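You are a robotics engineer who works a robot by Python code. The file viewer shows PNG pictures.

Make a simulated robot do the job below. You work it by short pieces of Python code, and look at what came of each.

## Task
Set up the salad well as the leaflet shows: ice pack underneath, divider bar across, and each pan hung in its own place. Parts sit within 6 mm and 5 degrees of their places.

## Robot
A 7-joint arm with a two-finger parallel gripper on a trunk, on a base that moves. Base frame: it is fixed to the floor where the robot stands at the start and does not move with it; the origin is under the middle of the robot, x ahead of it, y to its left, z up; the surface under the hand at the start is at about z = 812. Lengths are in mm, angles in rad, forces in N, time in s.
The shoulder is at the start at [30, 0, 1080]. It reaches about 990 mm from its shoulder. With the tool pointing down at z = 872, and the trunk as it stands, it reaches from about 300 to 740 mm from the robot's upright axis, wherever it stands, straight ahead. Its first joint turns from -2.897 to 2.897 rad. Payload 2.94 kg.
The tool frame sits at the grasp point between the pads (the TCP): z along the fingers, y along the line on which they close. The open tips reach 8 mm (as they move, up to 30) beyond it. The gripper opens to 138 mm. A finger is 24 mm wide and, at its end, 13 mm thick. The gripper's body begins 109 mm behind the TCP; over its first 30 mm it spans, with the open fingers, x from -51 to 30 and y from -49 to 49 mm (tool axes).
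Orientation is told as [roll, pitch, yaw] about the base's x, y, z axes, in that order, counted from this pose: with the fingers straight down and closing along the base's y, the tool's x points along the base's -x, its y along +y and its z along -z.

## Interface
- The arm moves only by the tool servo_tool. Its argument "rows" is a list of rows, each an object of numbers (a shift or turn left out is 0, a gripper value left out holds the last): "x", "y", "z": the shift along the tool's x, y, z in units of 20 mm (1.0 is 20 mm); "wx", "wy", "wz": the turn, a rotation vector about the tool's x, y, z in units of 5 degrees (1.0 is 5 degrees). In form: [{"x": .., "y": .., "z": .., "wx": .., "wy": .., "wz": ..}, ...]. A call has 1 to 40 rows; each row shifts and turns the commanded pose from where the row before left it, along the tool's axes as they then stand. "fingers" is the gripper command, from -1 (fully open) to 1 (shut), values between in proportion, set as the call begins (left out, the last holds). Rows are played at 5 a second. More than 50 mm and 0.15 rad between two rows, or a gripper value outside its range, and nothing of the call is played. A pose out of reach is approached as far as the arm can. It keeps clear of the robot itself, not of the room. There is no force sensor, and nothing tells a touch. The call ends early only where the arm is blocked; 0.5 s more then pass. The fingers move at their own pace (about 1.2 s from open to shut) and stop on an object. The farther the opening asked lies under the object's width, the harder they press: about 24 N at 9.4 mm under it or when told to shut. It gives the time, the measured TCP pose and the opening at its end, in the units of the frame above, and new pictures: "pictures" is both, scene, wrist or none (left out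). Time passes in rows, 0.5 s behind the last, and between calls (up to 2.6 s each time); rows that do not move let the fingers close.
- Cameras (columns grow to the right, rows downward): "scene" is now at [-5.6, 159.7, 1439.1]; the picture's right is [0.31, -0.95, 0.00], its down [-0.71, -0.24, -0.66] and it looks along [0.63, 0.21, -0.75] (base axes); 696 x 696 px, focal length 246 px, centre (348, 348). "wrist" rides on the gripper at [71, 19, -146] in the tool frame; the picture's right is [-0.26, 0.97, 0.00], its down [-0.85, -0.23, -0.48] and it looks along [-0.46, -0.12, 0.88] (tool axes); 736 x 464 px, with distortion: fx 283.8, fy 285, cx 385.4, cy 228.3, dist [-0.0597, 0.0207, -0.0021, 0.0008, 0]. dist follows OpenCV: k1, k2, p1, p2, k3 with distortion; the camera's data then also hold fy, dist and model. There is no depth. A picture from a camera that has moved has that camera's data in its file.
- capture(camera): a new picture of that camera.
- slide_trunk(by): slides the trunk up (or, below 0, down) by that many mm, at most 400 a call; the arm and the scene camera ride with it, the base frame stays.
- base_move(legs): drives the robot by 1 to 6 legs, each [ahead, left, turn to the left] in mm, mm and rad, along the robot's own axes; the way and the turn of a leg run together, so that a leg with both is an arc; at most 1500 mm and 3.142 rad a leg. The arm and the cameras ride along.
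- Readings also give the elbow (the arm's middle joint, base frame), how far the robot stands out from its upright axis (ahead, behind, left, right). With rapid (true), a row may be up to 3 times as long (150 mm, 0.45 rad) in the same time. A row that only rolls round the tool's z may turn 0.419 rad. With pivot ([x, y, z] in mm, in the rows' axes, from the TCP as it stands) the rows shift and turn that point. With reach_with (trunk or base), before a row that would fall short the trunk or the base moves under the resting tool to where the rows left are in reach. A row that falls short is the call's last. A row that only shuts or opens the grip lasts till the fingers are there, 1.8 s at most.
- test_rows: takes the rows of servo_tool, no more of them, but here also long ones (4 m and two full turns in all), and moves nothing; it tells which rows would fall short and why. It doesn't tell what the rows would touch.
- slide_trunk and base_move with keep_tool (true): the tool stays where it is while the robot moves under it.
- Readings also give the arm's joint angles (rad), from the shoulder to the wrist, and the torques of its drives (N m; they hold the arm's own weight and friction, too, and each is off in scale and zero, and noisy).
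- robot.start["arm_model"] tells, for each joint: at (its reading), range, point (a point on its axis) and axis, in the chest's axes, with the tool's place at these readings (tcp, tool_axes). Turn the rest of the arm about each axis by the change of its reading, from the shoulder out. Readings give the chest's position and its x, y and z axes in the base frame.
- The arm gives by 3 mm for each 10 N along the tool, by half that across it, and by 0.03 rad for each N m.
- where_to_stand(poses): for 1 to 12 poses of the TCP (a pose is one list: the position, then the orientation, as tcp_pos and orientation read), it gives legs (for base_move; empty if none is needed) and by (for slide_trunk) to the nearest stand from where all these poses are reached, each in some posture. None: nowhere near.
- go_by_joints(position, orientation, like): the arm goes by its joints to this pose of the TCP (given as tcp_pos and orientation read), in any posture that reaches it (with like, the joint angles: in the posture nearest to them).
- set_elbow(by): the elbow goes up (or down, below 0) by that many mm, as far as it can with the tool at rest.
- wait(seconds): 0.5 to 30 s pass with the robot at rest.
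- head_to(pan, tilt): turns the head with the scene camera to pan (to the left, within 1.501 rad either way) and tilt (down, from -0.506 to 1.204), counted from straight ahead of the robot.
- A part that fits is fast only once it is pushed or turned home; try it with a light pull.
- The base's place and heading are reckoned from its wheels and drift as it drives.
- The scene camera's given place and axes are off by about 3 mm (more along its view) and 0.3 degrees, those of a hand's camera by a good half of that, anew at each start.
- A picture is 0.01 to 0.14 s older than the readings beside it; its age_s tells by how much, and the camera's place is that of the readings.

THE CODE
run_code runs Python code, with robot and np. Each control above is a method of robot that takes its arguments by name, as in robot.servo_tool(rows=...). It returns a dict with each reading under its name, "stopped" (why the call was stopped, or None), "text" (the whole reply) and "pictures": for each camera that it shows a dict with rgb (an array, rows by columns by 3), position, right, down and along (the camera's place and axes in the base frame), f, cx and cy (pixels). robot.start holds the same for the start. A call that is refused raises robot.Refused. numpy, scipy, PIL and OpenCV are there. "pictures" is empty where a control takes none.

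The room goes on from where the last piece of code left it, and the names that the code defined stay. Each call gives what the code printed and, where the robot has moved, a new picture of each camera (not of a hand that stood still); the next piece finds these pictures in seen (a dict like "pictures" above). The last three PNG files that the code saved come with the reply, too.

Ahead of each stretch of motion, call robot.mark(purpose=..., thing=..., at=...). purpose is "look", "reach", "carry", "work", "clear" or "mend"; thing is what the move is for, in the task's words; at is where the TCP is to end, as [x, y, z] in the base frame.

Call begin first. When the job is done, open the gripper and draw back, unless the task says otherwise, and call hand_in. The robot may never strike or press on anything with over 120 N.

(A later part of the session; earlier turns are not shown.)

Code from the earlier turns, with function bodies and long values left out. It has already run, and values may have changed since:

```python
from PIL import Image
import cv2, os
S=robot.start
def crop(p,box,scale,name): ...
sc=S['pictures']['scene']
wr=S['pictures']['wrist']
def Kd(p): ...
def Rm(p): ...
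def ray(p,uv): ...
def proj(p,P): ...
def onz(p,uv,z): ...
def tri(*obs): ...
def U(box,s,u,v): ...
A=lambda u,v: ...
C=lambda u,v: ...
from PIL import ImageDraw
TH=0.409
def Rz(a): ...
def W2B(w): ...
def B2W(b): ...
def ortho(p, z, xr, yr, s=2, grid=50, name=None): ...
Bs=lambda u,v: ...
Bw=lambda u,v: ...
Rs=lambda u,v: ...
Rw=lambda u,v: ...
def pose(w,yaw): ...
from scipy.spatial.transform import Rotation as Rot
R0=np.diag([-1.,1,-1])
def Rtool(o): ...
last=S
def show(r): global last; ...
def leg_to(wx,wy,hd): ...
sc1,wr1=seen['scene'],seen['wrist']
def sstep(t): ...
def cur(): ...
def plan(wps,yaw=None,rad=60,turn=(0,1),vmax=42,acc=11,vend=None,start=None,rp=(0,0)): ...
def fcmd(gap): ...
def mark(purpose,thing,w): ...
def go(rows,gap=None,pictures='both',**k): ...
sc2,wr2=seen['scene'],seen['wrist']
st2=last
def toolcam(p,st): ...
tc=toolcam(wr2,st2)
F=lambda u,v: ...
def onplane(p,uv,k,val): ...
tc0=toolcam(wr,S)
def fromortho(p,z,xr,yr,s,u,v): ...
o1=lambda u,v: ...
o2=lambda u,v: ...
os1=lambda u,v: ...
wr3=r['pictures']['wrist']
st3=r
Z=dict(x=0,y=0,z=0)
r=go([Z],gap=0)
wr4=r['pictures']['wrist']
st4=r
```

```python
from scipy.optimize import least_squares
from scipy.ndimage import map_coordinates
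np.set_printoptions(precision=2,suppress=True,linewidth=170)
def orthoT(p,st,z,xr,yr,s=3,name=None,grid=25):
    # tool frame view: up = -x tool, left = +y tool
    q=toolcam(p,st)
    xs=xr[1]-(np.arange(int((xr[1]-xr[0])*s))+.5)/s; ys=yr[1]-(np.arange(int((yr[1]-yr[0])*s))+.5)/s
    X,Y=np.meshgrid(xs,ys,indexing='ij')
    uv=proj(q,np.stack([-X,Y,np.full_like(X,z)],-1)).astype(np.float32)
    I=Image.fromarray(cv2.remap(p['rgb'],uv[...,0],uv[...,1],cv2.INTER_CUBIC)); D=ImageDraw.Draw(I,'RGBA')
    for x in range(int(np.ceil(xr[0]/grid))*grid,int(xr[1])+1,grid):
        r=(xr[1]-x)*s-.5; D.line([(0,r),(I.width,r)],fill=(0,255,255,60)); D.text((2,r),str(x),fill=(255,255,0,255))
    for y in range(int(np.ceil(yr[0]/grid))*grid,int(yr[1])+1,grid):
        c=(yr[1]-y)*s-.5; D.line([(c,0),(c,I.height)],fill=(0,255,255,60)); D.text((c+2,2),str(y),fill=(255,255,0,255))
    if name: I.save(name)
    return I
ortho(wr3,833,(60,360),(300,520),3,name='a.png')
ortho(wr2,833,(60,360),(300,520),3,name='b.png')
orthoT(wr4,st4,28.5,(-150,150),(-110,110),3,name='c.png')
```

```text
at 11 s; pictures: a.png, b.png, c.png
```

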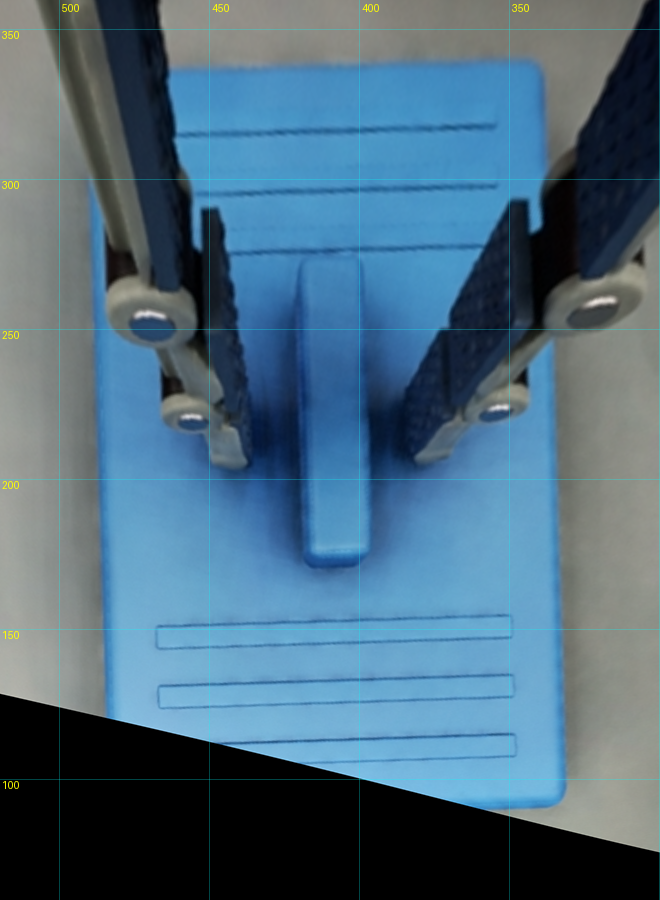

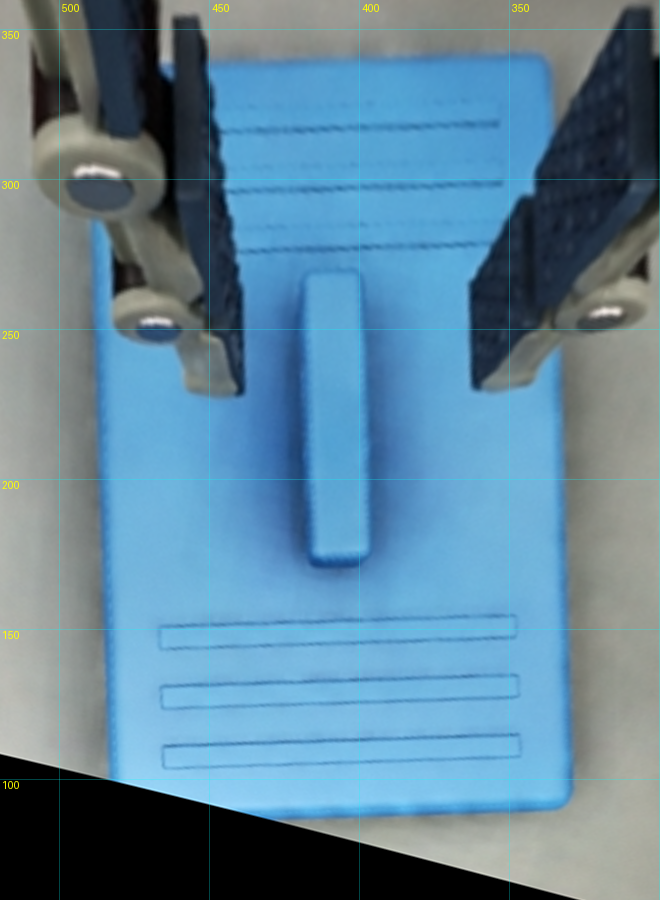

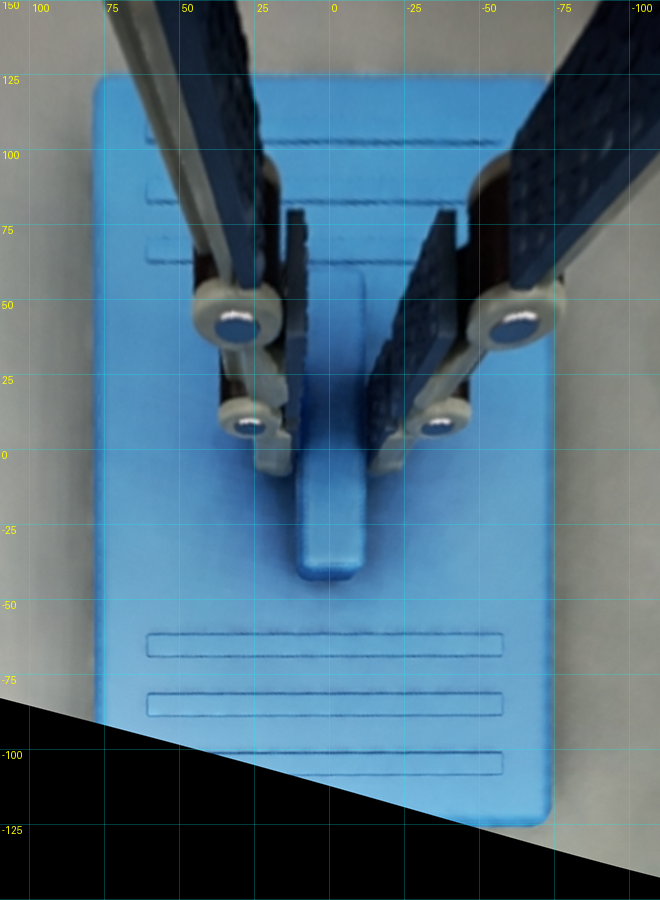

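```python
from scipy.ndimage import gaussian_filter
def chan(p,kind):
    key='_'+kind
    if key not in p:
        a=p['rgb'].astype(float); R_,G_,B_=a[...,0],a[...,1],a[...,2]; s=a.sum(-1)+30
        c={'red':(R_-G_),'lum':a.mean(-1),'sat':(a.max(-1)-a.min(-1)),'green':G_-(R_+B_)/2,'blue':B_-R_,'yellow':(R_+G_)/2-B_,'orange':R_-B_,'purple':(R_+B_)/2-G_,'G':G_}[kind]
        p[key]=gaussian_filter(c,0.5)
    return p[key]
def find_edges(p,segs,half=3,step=6,thr=8,mask=None):
    """segs: list of (A,B,kind,inside_point_dir). kind channel is HIGH on the side 'inside'. Returns (seg idx,t,uv,normal)"""
    out=[];H,Wd=p['rgb'].shape[:2]
    for i,(a,b,kind,ins) in enumerate(segs):
        n=max(3,int(np.linalg.norm(b-a)/step)); t=(np.arange(n)+.5)/n
        P=a+t[:,None]*(b-a); uv=proj(p,P); tg=proj(p,P+(b-a)/np.linalg.norm(b-a))-uv
        tg/=np.linalg.norm(tg,axis=1)[:,None]+1e-9; nr=np.stack([-tg[:,1],tg[:,0]],1)
        sg=np.sign(((proj(p,P+ins)-uv)*nr).sum(1)); nr*=sg[:,None]
        Q=(P-p['position'])@Rm(p).T; okf=np.hypot(Q[:,0],Q[:,1])<2.0*Q[:,2]
        c=chan(p,kind); ss=np.arange(-half-1,half+1.01,0.25)
        for j in range(n):
            if not(okf[j] and 4<uv[j,0]<Wd-5 and 4<uv[j,1]<H-5): continue
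            if mask is not None and mask[int(uv[j,1]),int(uv[j,0])]: continue
            pr=0
            for o in(-1,0,1):
                xy=uv[j]+ss[:,None]*nr[j]+o*tg[j]; pr=pr+map_coordinates(c,[xy[:,1],xy[:,0]],order=1,mode='nearest')/3
            g=(pr[4:]-pr[:-4]); sg_=ss[2:-2]; k=np.argmax(g)
            if g[k]<thr or k<2 or k>len(g)-3: continue
            lo,hi=max(0,k-5),min(len(g),k+6); w=np.maximum(g[lo:hi]-0.5*g[k],0)
            s0=(w*sg_[lo:hi]).sum()/w.sum()
            out.append((i,t[j],uv[j]+s0*nr[j],nr[j]))
    return out
def fit(model,x0,free,pics,halves=(5,3,2),masks=None,verbose=True,prior=None,fs=0.4):
    x=dict(x0)
    for h in halves:
        obs=[find_edges(p,model(x,p),half=h,mask=None if masks is None else masks[k]) for k,p in enumerate(pics)]
        def res(v):
            y=dict(x); y.update(zip(free,v)); rr=[]
            for p,ob in zip(pics,obs):
                if not ob: continue
                sg=model(y,p); P=np.array([sg[i][0]+t*(sg[i][1]-sg[i][0]) for i,t,_,_ in ob])
                rr.append(((proj(p,P)-np.array([o[2] for o in ob]))*np.array([o[3] for o in ob])).sum(1))
            return np.concatenate(rr)
        s=least_squares(res,[x[k] for k in free],loss='cauchy',f_scale=fs if h<4 else 1.0,x_scale=[0.005 if k.startswith('th') or k in('rx','ry') else 1 for k in free])
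        x.update(zip(free,s.x))
    if verbose: print({k:round(float(x[k]),4 if k.startswith('th') or k in('rx','ry') else 1) for k in free},'n',[len(o) for o in obs],'med|r| %.2f'%np.median(np.abs(s.fun)))
    x['_obs']=obs
    return x
def rect_edges(cx,cy,th,hx,hy,m=0):
    Rr=Rz(th); c=np.array([cx,cy,0]); o=[]
    for n,a,b in [((1,0),(hx,-hy+m),(hx,hy-m)),((-1,0),(-hx,-hy+m),(-hx,hy-m)),((0,1),(-hx+m,hy),(hx-m,hy)),((0,-1),(-hx+m,-hy),(hx-m,-hy))]:
        o.append((W2B(c+Rr@np.r_[a,0]),W2B(c+Rr@np.r_[b,0]),Rz(TH)@Rr@np.r_[n,0]))
    return o
ez=np.array([0,0,1.])
def well(x,p):
    sg=[]; cam=p['position']
    for a,b,n in rect_edges(x['cx'],x['cy'],x['th'],x['ax'],x['ay'],4):
        z=x['zl'] if (cam-a)@n>0 else x['zl']+x['h']; sg.append((a+z*ez,b+z*ez,'red',-n))
    for a,b,n in rect_edges(x['cx'],x['cy'],x['th'],x['bx'],x['by'],6):
        z=x['zl'] if (cam-a)@(-n)>0 else x['zl']+x['h']; sg.append((a+z*ez,b+z*ez,'red',n))
    if not x.get('noinner'):
      for a,b,n in rect_edges(x['cx'],x['cy'],x['th'],x['ix'],x['iy'],6):
        sg.append((a+x['zl']*ez,b+x['zl']*ez,'lum',n))
    return sg
def draw(p,segs,name,box=None,s=2,obs=None):
    H,Wd=p['rgb'].shape[:2]; box=box or (0,0,Wd,H)
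    I=Image.fromarray(p['rgb']).crop(box); I=I.resize((int(I.width*s),int(I.height*s)),Image.BICUBIC); D=ImageDraw.Draw(I)
    f=lambda uv:(np.array(uv)-box[:2]+.5)*s-.5
    for a,b,*_ in segs:
        uv=f(proj(p,a+np.linspace(0,1,20)[:,None]*(b-a)))
        if np.abs(uv).max()<5000: D.line([tuple(q) for q in uv],fill=(0,255,0))
    for o in obs or []:
        q=f(o[2]); D.ellipse([q[0]-1,q[1]-1,q[0]+1,q[1]+1],fill=(0,0,255))
    I.save(name)
W0=dict(cx=1,cy=1,th=0,ax=182,ay=197,bx=166,by=181,ix=151.5,iy=166,zl=935,h=5)
allf=list(W0)
a=fit(well,W0,['cx','cy','th','ax','ay','bx','by','ix','iy'],[wr])
a=fit(well,W0,allf,[wr,sc])
b=fit(well,W0,allf,[wr,wr1])
for nm,p in [('sc',sc),('wr',wr),('wr1',wr1),('sc2',sc2)]:
    print(nm,end=' '); fit(well,a,['cx','cy','th','zl'],[p]); fit(well,a,['cx','cy','th'],[p])
draw(wr,well(a,wr),'a.png',(240,0,640,310),3,a['_obs'][0])
```

```text
{'cx': 2.9, 'cy': 1.4, 'th': 0.0017, 'ax': 181.2, 'ay': 196.2, 'bx': 166.3, 'by': 181.8, 'ix': 152.9, 'iy': 167.7} n [509] med|r| 0.11
{'cx': 3.2, 'cy': 1.3, 'th': 0.0012, 'ax': 181.5, 'ay': 196.6, 'bx': 166.6, 'by': 181.1, 'ix': 153.3, 'iy': 167.1, 'zl': 936.4, 'h': 2.6} n [511, 666] med|r| 0.19
{'cx': 0.3, 'cy': 1.2, 'th': 0.0019, 'ax': 179.0, 'ay': 193.0, 'bx': 163.8, 'by': 178.6, 'ix': 150.1, 'iy': 164.9, 'zl': 941.8, 'h': 4.5} n [499, 439] med|r| 0.28
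sc {'cx': 4.5, 'cy': 0.3, 'th': -0.0024, 'zl': 934.1} n [666] med|r| 0.13
{'cx': 2.9, 'cy': 0.3, 'th': -0.0028} n [665] med|r| 0.32
wr {'cx': 3.2, 'cy': 1.4, 'th': 0.0016, 'zl': 936.6} n [510] med|r| 0.10
{'cx': 3.2, 'cy': 1.4, 'th': 0.0017} n [510] med|r| 0.13
wr1 {'cx': 1.9, 'cy': -8.4, 'th': -0.0033, 'zl': 934.2} n [454] med|r| 0.25
{'cx': 1.9, 'cy': -6.6, 'th': -0.0025} n [406] med|r| 0.34
sc2 {'cx': 0.9, 'cy': -4.5, 'th': -0.0071, 'zl': 936.6} n [510] med|r| 0.24
{'cx': 1.0, 'cy': -4.7, 'th': -0.0068} n [510] med|r| 0.24
at 11 s; pictures: a.png
```

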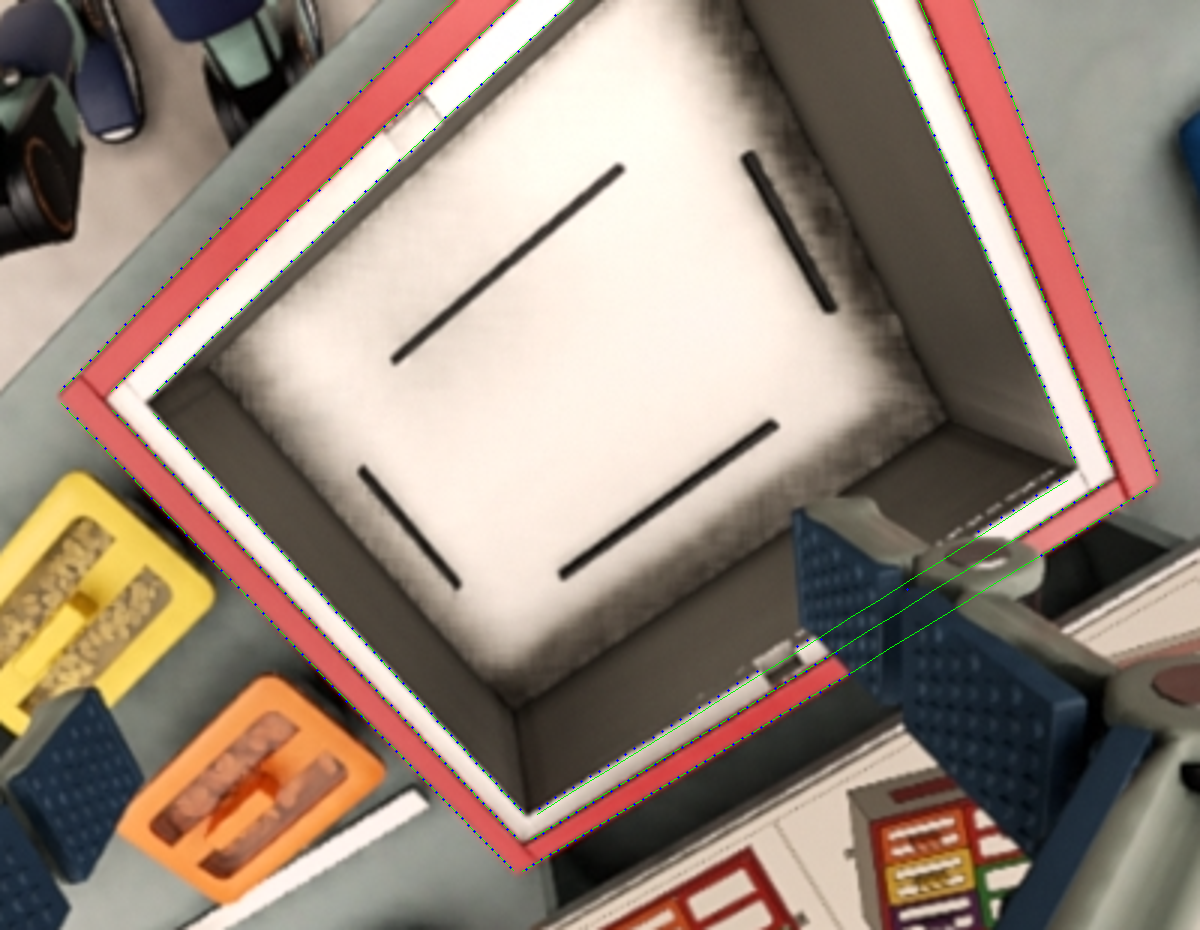

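```python
WM={k:a[k] for k in W0}
La=lambda u,v:U((250,190),7,u,v); Lb=lambda u,v:U((265,190),7,u,v)
for n,u,v in [('TL',La(57,72),Lb(52,173)),('ledge R',La(1060,757),Lb(987,675)),('panel BR',La(970,720),Lb(915,660))]:
    X,e=tri((sc,u),(sc2,v)); print(n,B2W(X),e)
X,e=tri((sc,La(118,803)),(wr,Bw(165,877))); print('ledge L',B2W(X),e)
rows=plan([[200,405,935],[110,385,1028],[20,170,1028],[1.5,-5,1028],[1.5,-5,965]],yaw=np.pi/2-0.004,rad=[50,70,100,45],turn=(0.22,0.82),vmax=38,acc=9)
print(len(rows),robot.test_rows(rows=rows)['text'])
def trace(rows):
    p,R=cur(); out=[]
    for r_ in rows:
        p=p+R@np.array([r_['x'],r_['y'],r_['z']])*20; R=R@Rot.from_rotvec(np.array([r_['wx'],r_['wy'],r_['wz']])*np.radians(5)).as_matrix()
        out.append(np.r_[B2W(p),Rot.from_matrix(R@R0).as_euler('xyz')[2]-TH])
    return np.array(out)
print(trace(rows))
```

```text
TL [ 379.45  202.97 1192.64] [array([0., 0.]), array([0., 0.])]
ledge R [ 231.67 -225.55  927.5 ] [array([0. , 0.4]), array([-0.1, -0.4])]
panel BR [ 238.76 -180.59  945.21] [array([0. , 0.8]), array([-0.1, -0.7])]
ledge L [238.57 225.06 927.85] [array([-0. , -0.1]), array([-0.2, -0. ])]
25 every row is in reach
[[ 213.59  407.69  866.75    0.03]
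 [ 210.89  407.16  880.29    0.03]
 [ 205.79  406.12  902.04    0.03]
 [ 194.35  403.68  930.63    0.03]
 [ 174.15  399.25  961.04    0.03]
 [ 148.98  393.37  987.58    0.03]
 [ 123.58  379.66 1009.98    0.08]
 [ 101.63  355.43 1023.44    0.19]
 [  86.96  329.42 1027.74    0.32]
 [  76.85  305.82 1028.      0.45]
 [  67.78  284.15 1028.      0.59]
 [  59.13  263.47 1028.      0.72]
 [  50.88  243.03 1028.      0.85]
 [  43.14  222.14 1028.      0.98]
 [  35.79  200.18 1028.      1.11]
 [  28.71  176.19 1028.      1.24]
 [  21.69  148.23 1028.      1.38]
 [  14.9   113.32 1028.      1.5 ]
 [  10.12   76.58 1028.      1.56]
 [   6.37   41.1  1028.      1.57]
 [   3.53   14.16 1022.6     1.57]
 [   1.92   -1.   1005.83    1.57]
 [   1.5    -4.98  984.07    1.57]
 [   1.5    -5.    970.26    1.57]
 [   1.5    -5.    965.      1.57]]
at 11 s; pictures: scene, wrist
```

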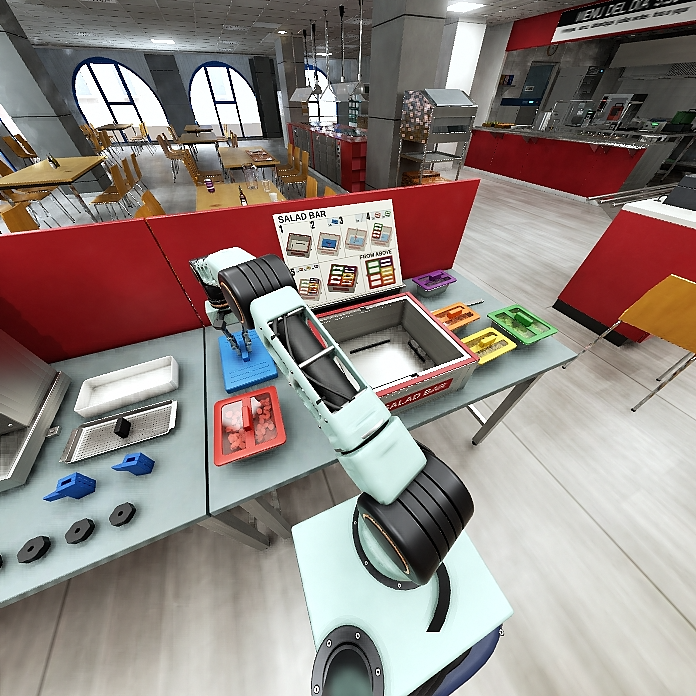

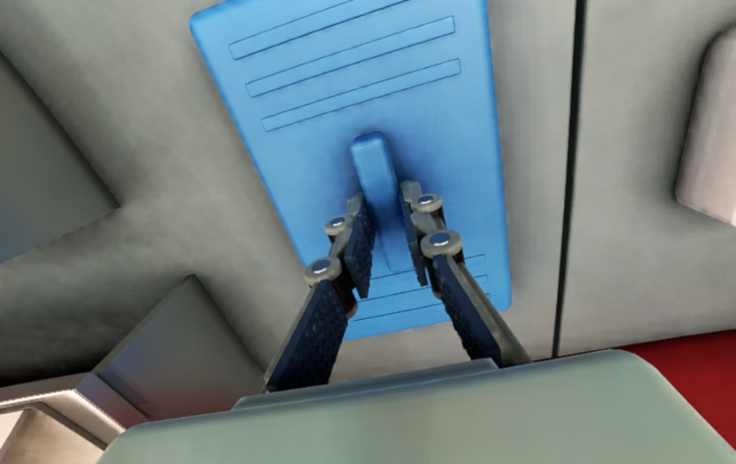

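```python
mark('carry','ice pack',[1.5,-5,864])
r=go(rows); wr5=r['pictures']['wrist']; sc5=r['pictures']['scene']; st5=r; print(r['joint torques'])
orthoT(wr5,st5,28.5,(-150,150),(-110,110),3,name='c.png')
ortho(wr5,936,(-220,220),(-240,240),2,name='b.png')
```

```text
t 16.9 stopped None tcpW [  1.16  -6.39 964.2 ] rp [-0.001, -0.001] yawW 1.5660 gap 19.9 q [0.456, 0.363, -0.005, 1.805, 0.002, 0.974, -2.037] chest [-96.4, 331.3, 1080.4] base [-99.8, 332.4, 0.404]
[-0.12, -20.25, 0.14, -10.57, -0.1, 0.03, 0.05]
at 17 s; pictures: scene, wrist, c.png, b.png
```

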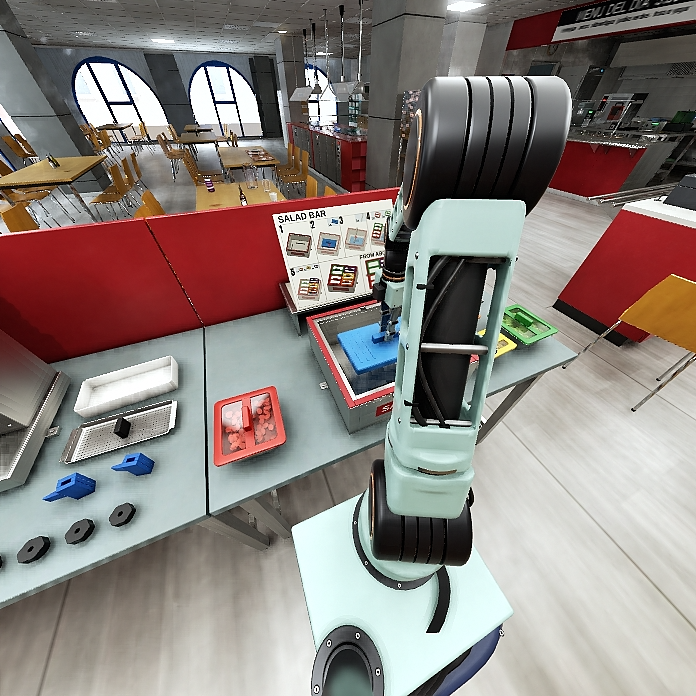

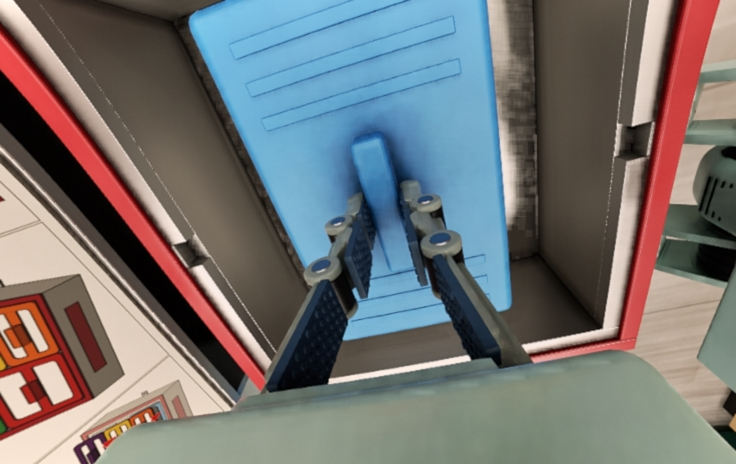

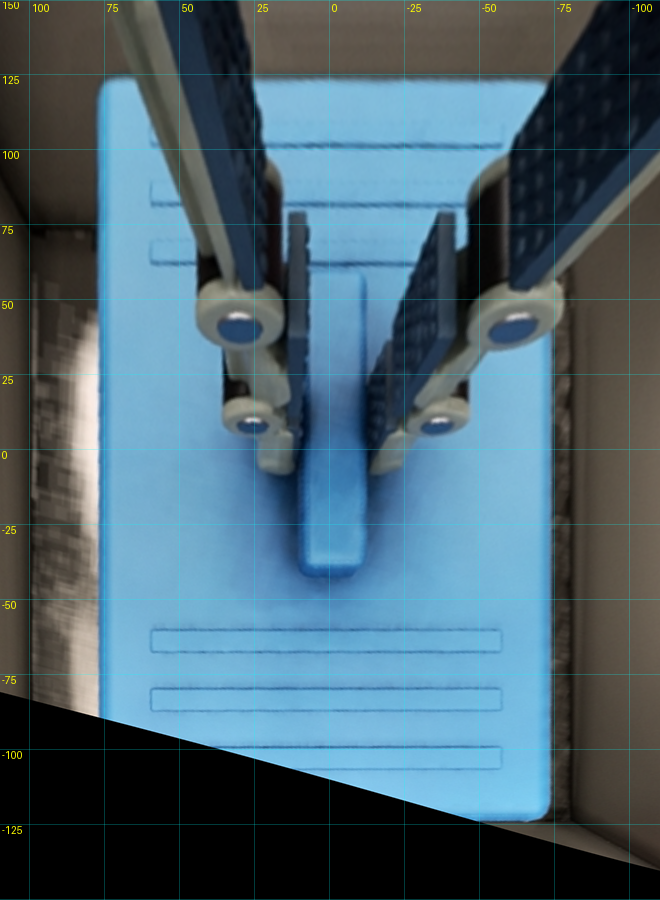

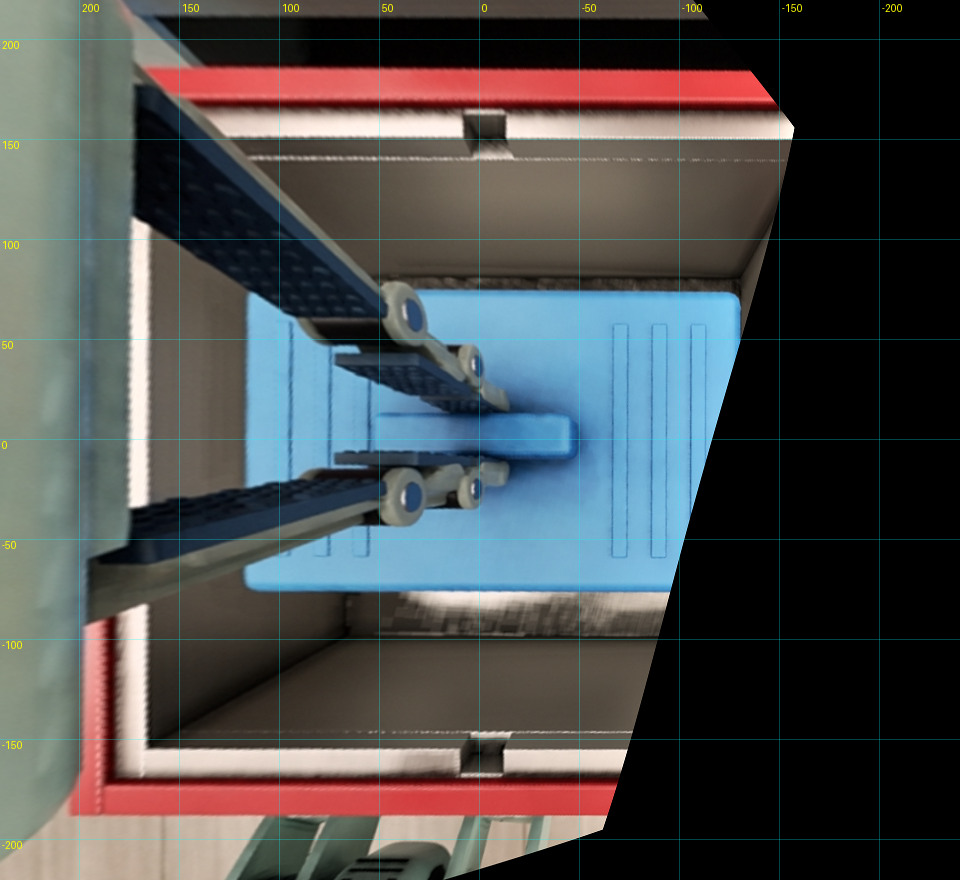

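```python
cams=[toolcam(p,s) for p,s in [(wr,S),(wr2,st2),(wr3,st3),(wr4,st4),(wr5,st5)]]
for c in cams: print(c['position'],np.round(Rot.from_matrix(Rm(c)).as_rotvec(),4).tolist())
w5=fit(well,dict(WM,cx=-2,cy=-2),['cx','cy','th','zl'],[wr5])
w5=fit(well,dict(WM,cx=-2,cy=-2),['cx','cy','th'],[wr5])
r=go(plan([[0,-2,920],[0,-2,863]],yaw=np.pi/2-0.002,vmax=28,acc=8,vend=(12,8)),pictures='wrist'); wr6=r['pictures']['wrist']; st6=r; print(r['joint torques'])
ortho(wr6,818,(-160,160),(-170,170),3,name='b.png')
```

```text
[  71.99   20.4  -146.16] [0.3493, 0.4562, -1.7918]
[  70.95   18.48 -147.33] [0.3493, 0.4531, -1.7943]
[  71.7    19.98 -146.19] [0.3481, 0.454, -1.7933]
[  70.95   20.03 -148.51] [0.3508, 0.4545, -1.7939]
[  69.05   19.12 -146.19] [0.3488, 0.4522, -1.7932]
{'cx': -1.4, 'cy': -4.5, 'th': -0.0005, 'zl': 938.4} n [223] med|r| 0.29
{'cx': -1.6, 'cy': -1.6, 'th': 0.0122} n [188] med|r| 0.81
t 18.7 stopped None tcpW [  1.91   0.37 880.8 ] rp [-0.008, 0.0] yawW 1.5700 gap 19.9 q [0.457, 0.494, 0.007, 1.885, 0.0, 0.757, -2.032] chest [-99.2, 332.0, 1080.8] base [-99.9, 332.4, 0.404]
[1.02, -2.16, -0.67, -1.73, -0.69, -1.59, -0.17]
at 19 s; pictures: scene, wrist, b.png
```

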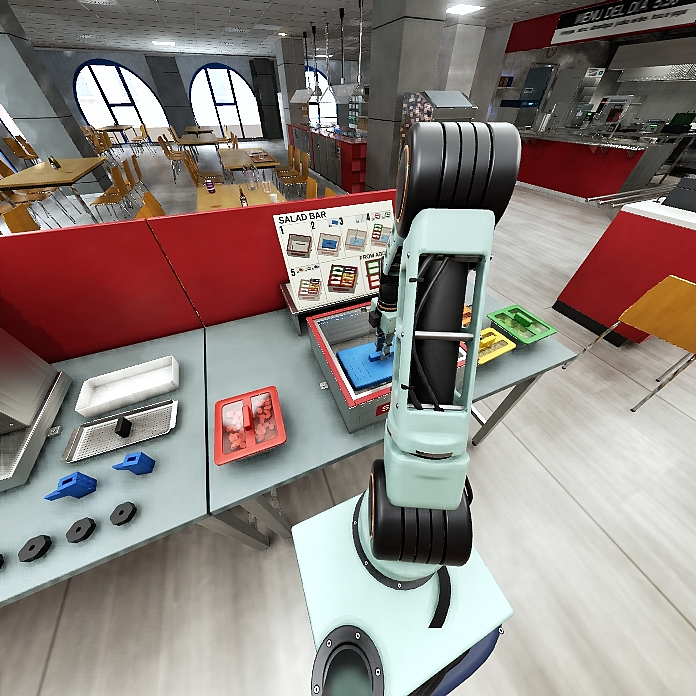

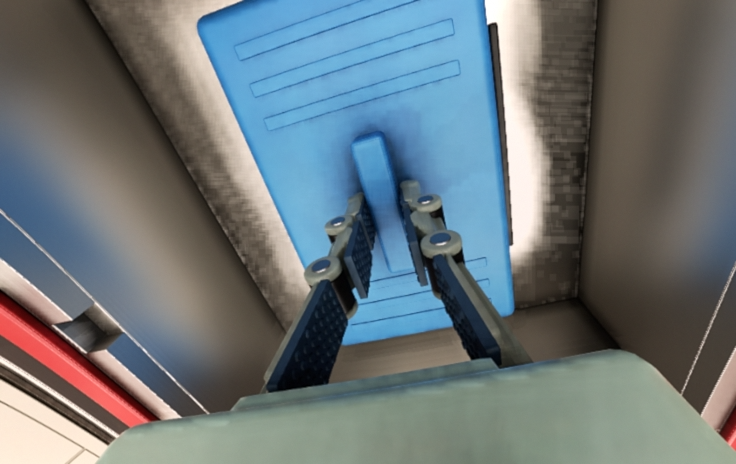

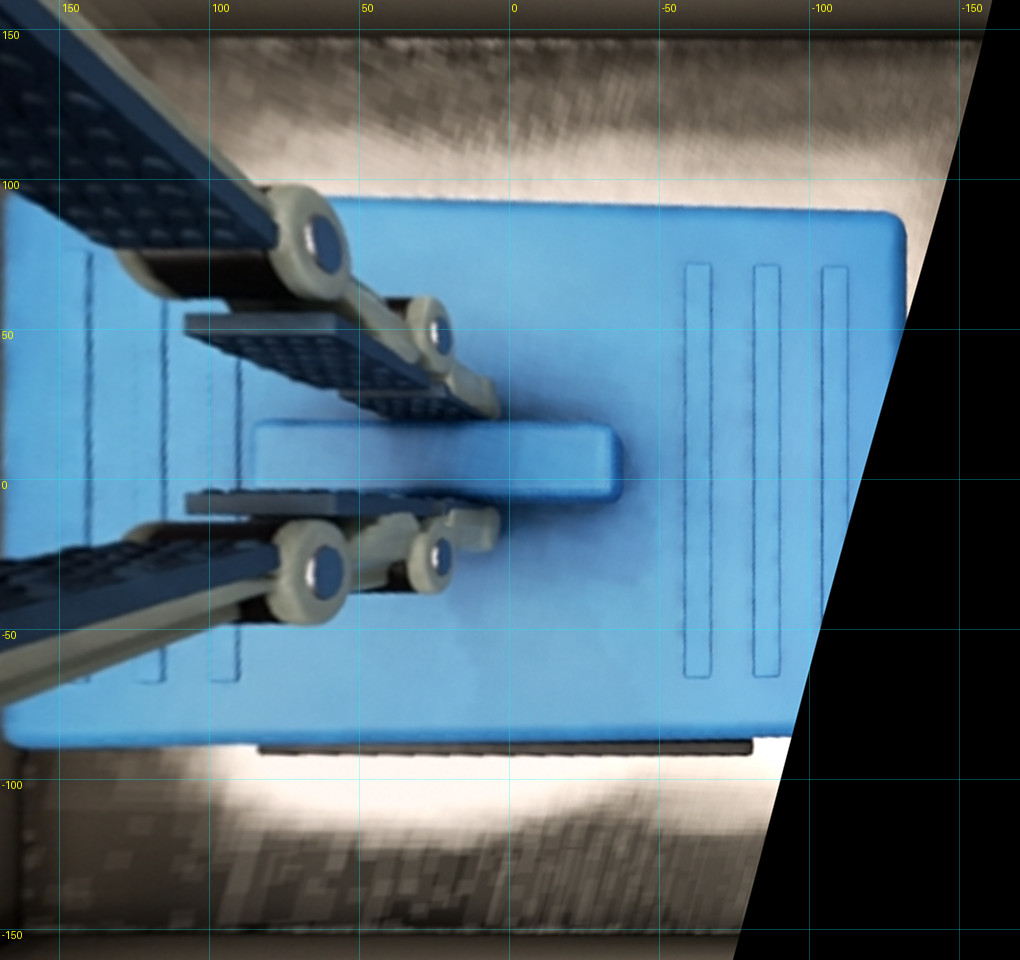

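```python
allc=[toolcam(p,s) for p,s in [(wr,S),(wr2,st2),(wr3,st3),(wr4,st4),(wr5,st5),(wr6,st6)]]
CP=np.mean([c['position'] for c in allc],0); CR=Rot.from_matrix([Rm(c) for c in allc]).mean().as_matrix(); print(CP)
def camT(p):
    q={k:v for k,v in p.items()}; q['position']=CP.copy(); q['right'],q['down'],q['along']=CR; return q
def tcp_from_cam(p):
    R=Rm(p).T@CR; return p['position']-R@CP,R
print('tcp from cam',B2W(tcp_from_cam(wr6)[0]),B2W(tcp_from_cam(wr5)[0]))
# stripe corners + pack corners in the level picture and in the present one
crop(wr4,(180,0,530,350),3,'a.png'); crop(wr6,(180,0,530,350),3,'b.png')
crop(seen['scene'],(300,290,420,430),7,'c.png')
print(last['text'])
```

```text
[  70.73   19.75 -146.82]
tcp from cam [  1.17   1.13 880.41] [  1.63  -4.83 963.49]
time_s: 18.7
tcp_pos: [396.6, 319.1, 880.8]
orientation: [-0.008, 0.0, 1.979]
finger_gap: 19.9
joint angles: [0.457, 0.494, 0.007, 1.885, 0.0, 0.757, -2.032]
joint torques: [1.02, -2.16, -0.67, -1.73, -0.69, -1.59, -0.17]
elbow: [132.4, 334.0, 1383.6]
joints allow a turn about the tool's z of: [5.934, -1.745]
trunk travel left (down, up): [-300.0, 154.0]
robot x, y, heading: [-99.9, 332.4, 0.404]
stands out: [500.0, 283.0, 283.0, 301.0]
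chest position: [-99.2, 332.0, 1080.8]
chest axes: [[0.9208, 0.3899, 0.0027], [-0.3899, 0.9208, -0.0014], [-0.0031, 0.0002, 1.0]]
head pan, tilt: [-0.398, 0.799]
at 19 s; pictures: a.png, b.png, c.png
```

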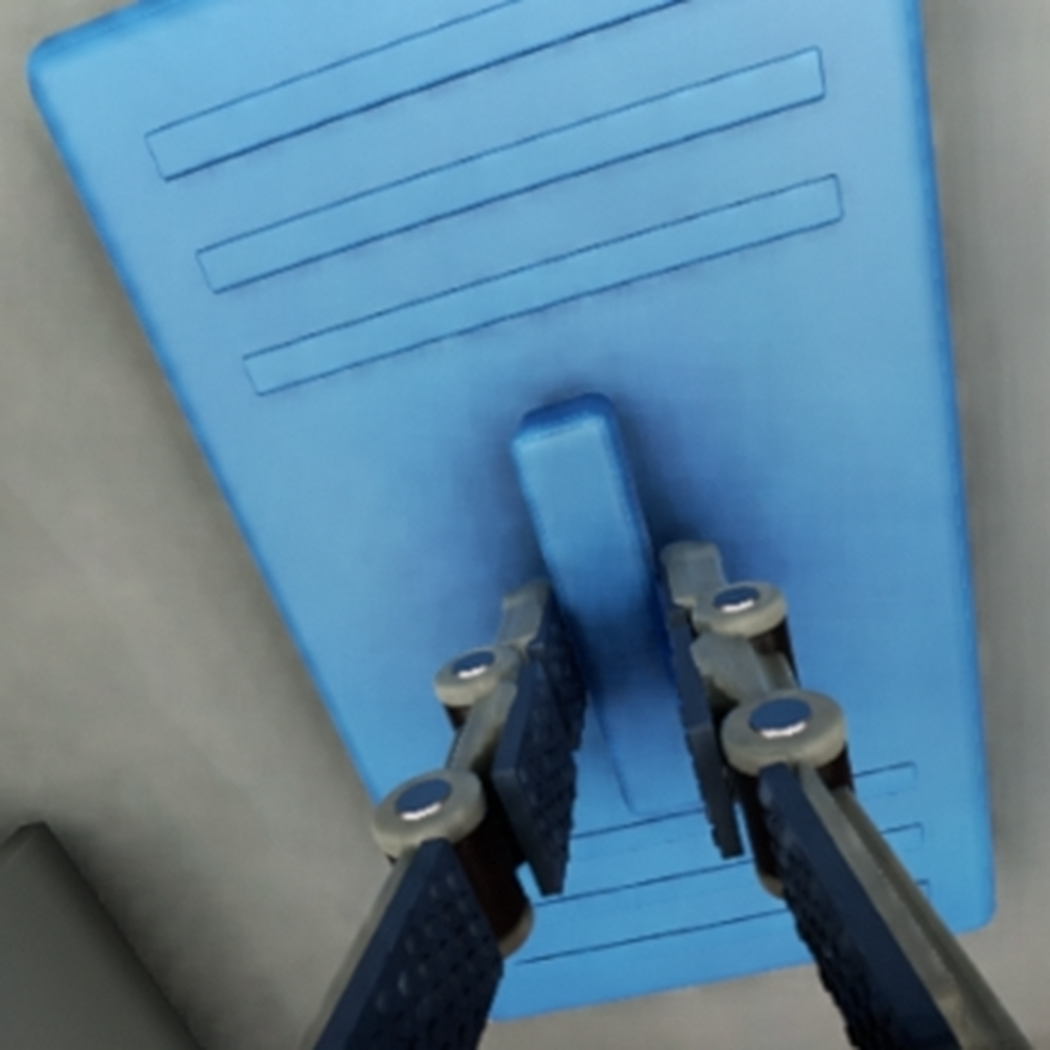

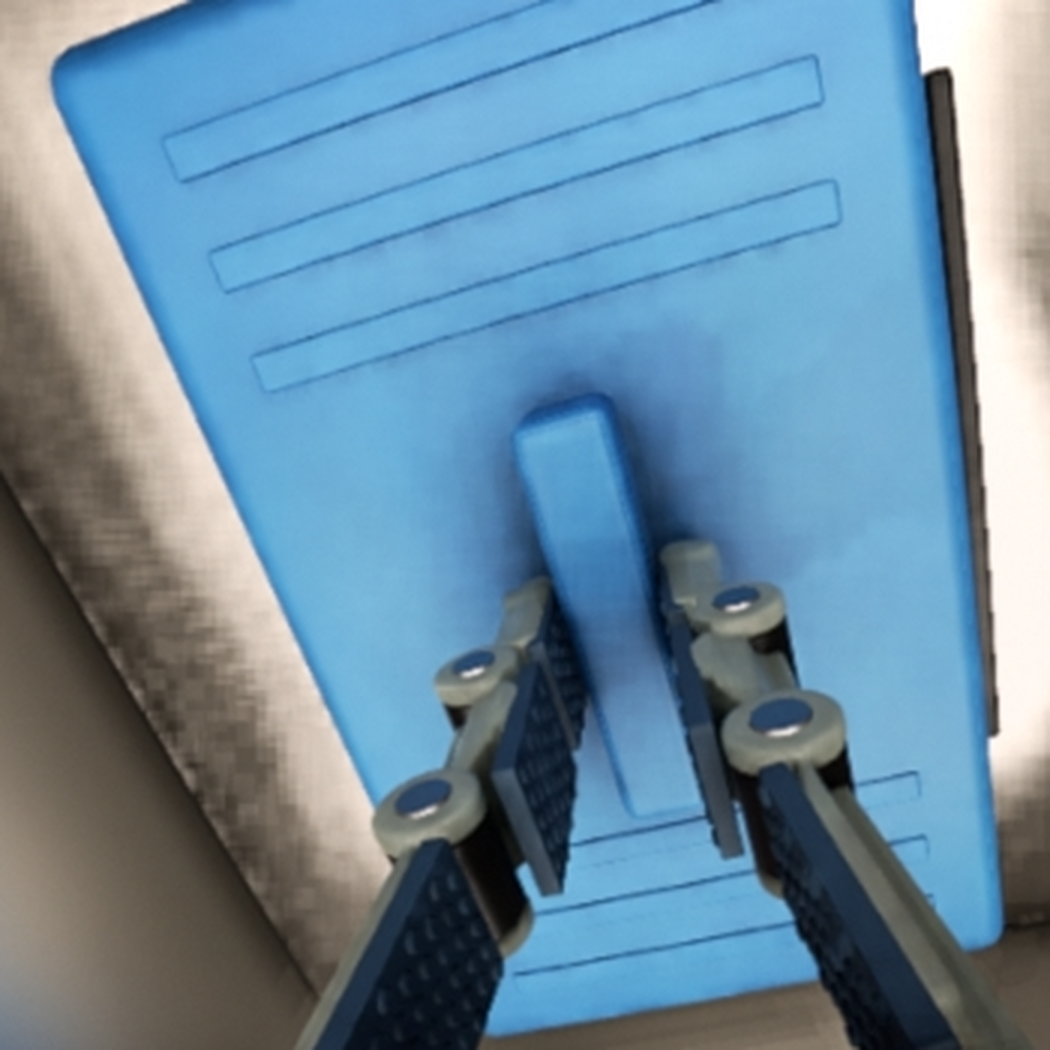

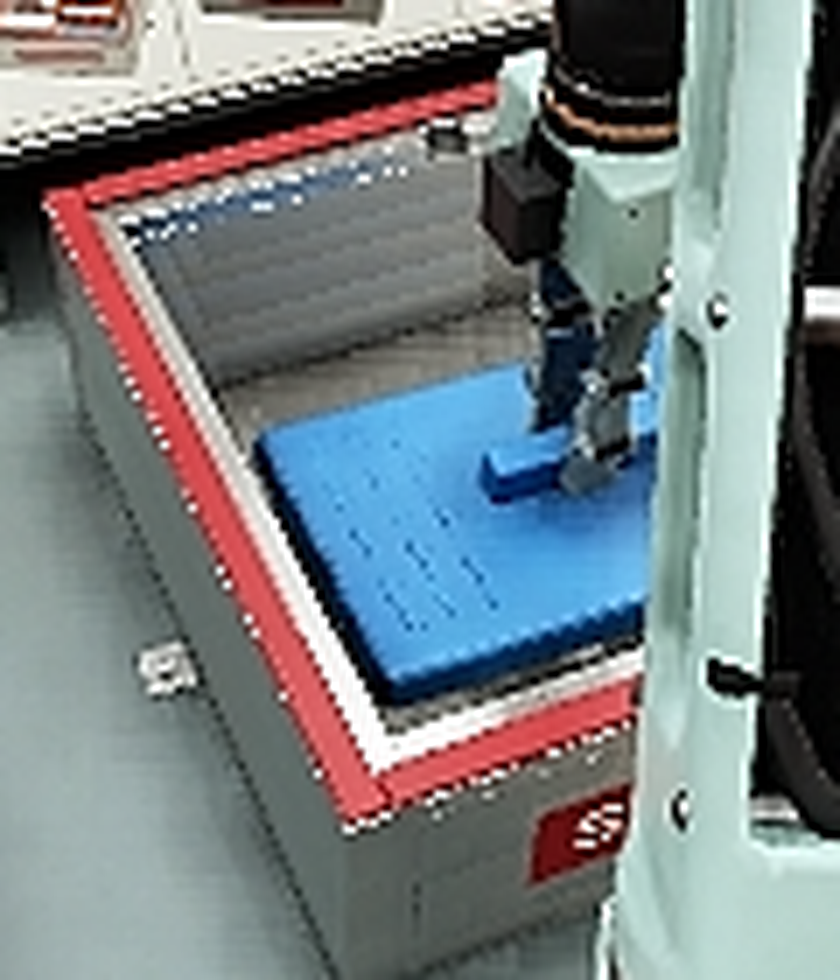

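```python
G=lambda u,v:U((180,0),3,u,v)
p4=[(146,137),(165,181),(196,254),(215,293),(819,46),(824,96),(243,358),(259,395),(837,175),(843,217),(914,763),(921,824),(928,880)]
p6=[(163,139),(183,182),(209,255),(227,293),(816,57),(822,102),(251,357),(267,393),(835,181),(840,224),(918,772),(926,836),(933,895)]
M=np.array([onplane(camT(wr4),G(*q),2,28.) for q in p4]); print(M)
uv6=np.array([G(*q) for q in p6])
c0=np.array([0,0,28.])
def f(v): return (proj(camT(wr6),(M-c0)@Rot.from_rotvec(v[:3]).as_matrix().T+c0+v[3:])-uv6).ravel()
s=least_squares(f,np.zeros(6)); print(np.round(s.x,4).tolist(),np.abs(s.fun).max())
t6,R6=tcp_from_cam(wr6)
Rp=Rot.from_rotvec(s.x[:3]).as_matrix()
for cx_,cy_ in [(125,77),(125,-75),(-125,77),(-125,-75),(0,1)]:
    print((cx_,cy_),B2W(t6+R6@(Rp@np.array([cx_,cy_,0.])+c0+s.x[3:])),B2W(t6+R6@(Rp@np.array([cx_,cy_,22.])+c0+s.x[3:])))
for z in (815,820,825,830,835):
    print(z,B2W(onz(wr6,G(949,68),z)),B2W(onz(wr6,G(930,73),z)),B2W(onz(wr6,G(999,735),z)))
# ribs from the start pictures, at several heights
ortho(wr,828,(-120,120),(-170,170),3,name='a.png'); ortho(sc,828,(-120,120),(-170,170),3,name='b.png'); ortho(sc2,828,(-120,120),(-170,170),3,name='c.png')
```

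```text
[[107.48 -56.86  28.  ]
 [100.41 -56.9   28.  ]
 [ 88.04 -57.04  28.  ]
 [ 80.96 -56.68  28.  ]
 [ 88.69  60.1   28.  ]
 [ 81.37  59.78  28.  ]
 [ 68.79 -56.74  28.  ]
 [ 61.52 -56.78  28.  ]
 [ 68.91  60.12  28.  ]
 [ 61.96  60.15  28.  ]
 [-60.8   60.29  28.  ]
 [-80.32  60.26  28.  ]
 [-99.93  60.41  28.  ]]
[0.0095, -0.056, 0.0048, -0.4376, 0.1676, -0.1739] 0.8558955537702246
(125, 77) [ -76.27 -122.9   844.44] [ -75.88 -121.7   822.48]
(125, -75) [  75.7  -123.69  847.12] [  76.09 -122.49  825.15]
(-125, 77) [-75.23 126.73 858.01] [-74.83 127.92 836.05]
(-125, -75) [ 76.74 125.94 860.68] [ 77.14 127.13 838.72]
(0, 1) [  0.24   1.52 852.56] [  0.63   2.72 830.6 ]
815 [-92.47 -80.92 815.  ] [-88.55 -81.04 815.  ] [-92.5   86.17 815.  ]
820 [-90.76 -80.64 820.  ] [-86.93 -80.76 820.  ] [-90.79  82.51 820.  ]
825 [-89.05 -80.37 825.  ] [-85.31 -80.48 825.  ] [-89.07  78.84 825.  ]
830 [-87.34 -80.1  830.  ] [-83.69 -80.21 830.  ] [-87.36  75.18 830.  ]
835 [-85.63 -79.82 835.  ] [-82.07 -79.93 835.  ] [-85.65  71.51 835.  ]
at 19 s; pictures: a.png, b.png, c.png
```

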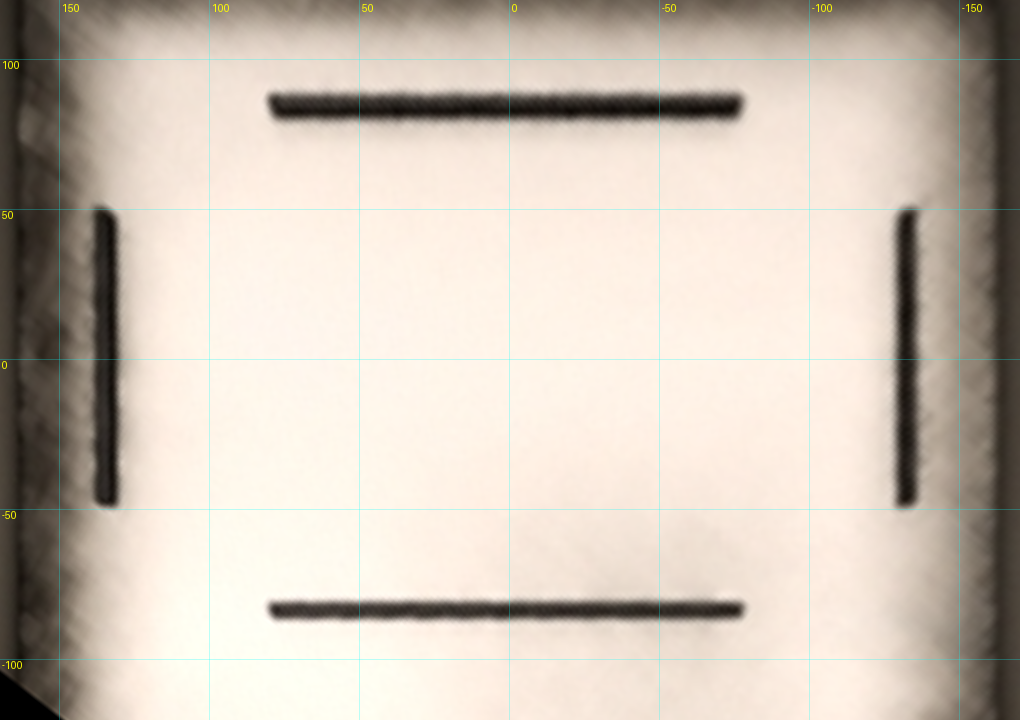

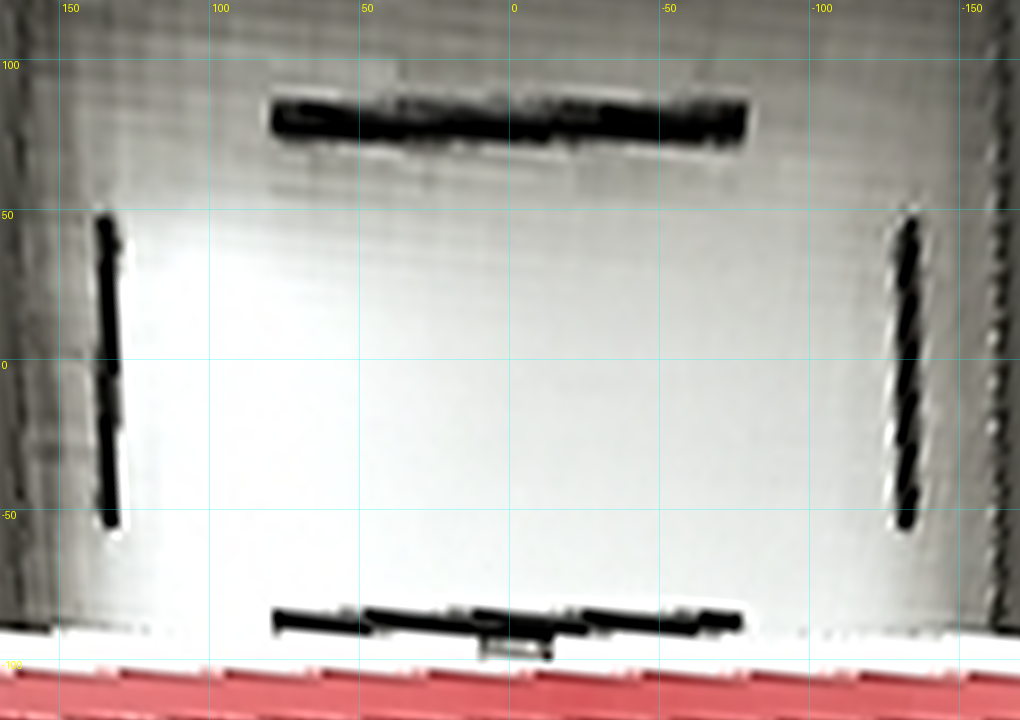

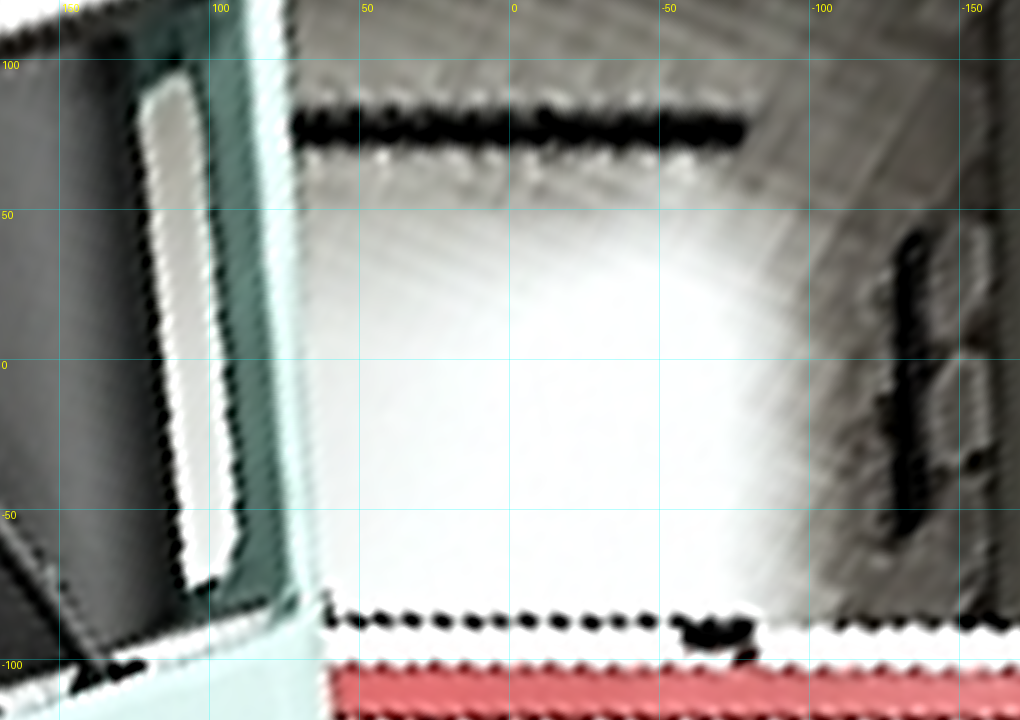

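```python
def rel(dws,dyaw=0):
    R=Rtool(last['orientation']); rows=[]
    for d in dws:
        v=R.T@(Rz(TH)@np.array(d,float))/20; rows.append(dict(x=float(v[0]),y=float(v[1]),z=float(v[2]),wz=float(-dyaw/len(dws)/np.radians(5))))
    return rows
mark('mend','ice pack',[-1,-3,872])
r=go(rel([[0,0,8],[0,-0.5,10],[-1.5,-2.5,4]]),pictures='wrist'); wr7=r['pictures']['wrist']; st7=r; print(r['joint torques'],B2W(tcp_from_cam(wr7)[0]))
crop(wr7,(180,0,530,350),3,'b.png')
```

```text
t 19.8 stopped None tcpW [ -1.17  -3.2  885.8 ] rp [-0.001, -0.002] yawW 1.5730 gap 19.9 q [0.466, 0.476, 0.007, 1.89, -0.003, 0.773, -2.039] chest [-96.6, 330.6, 1078.9] base [-99.7, 332.4, 0.404]
[-0.38, -20.41, -0.03, -10.05, -0.17, 0.19, 0.09] [  0.81  -2.33 884.77]
at 20 s; pictures: scene, wrist, b.png
```

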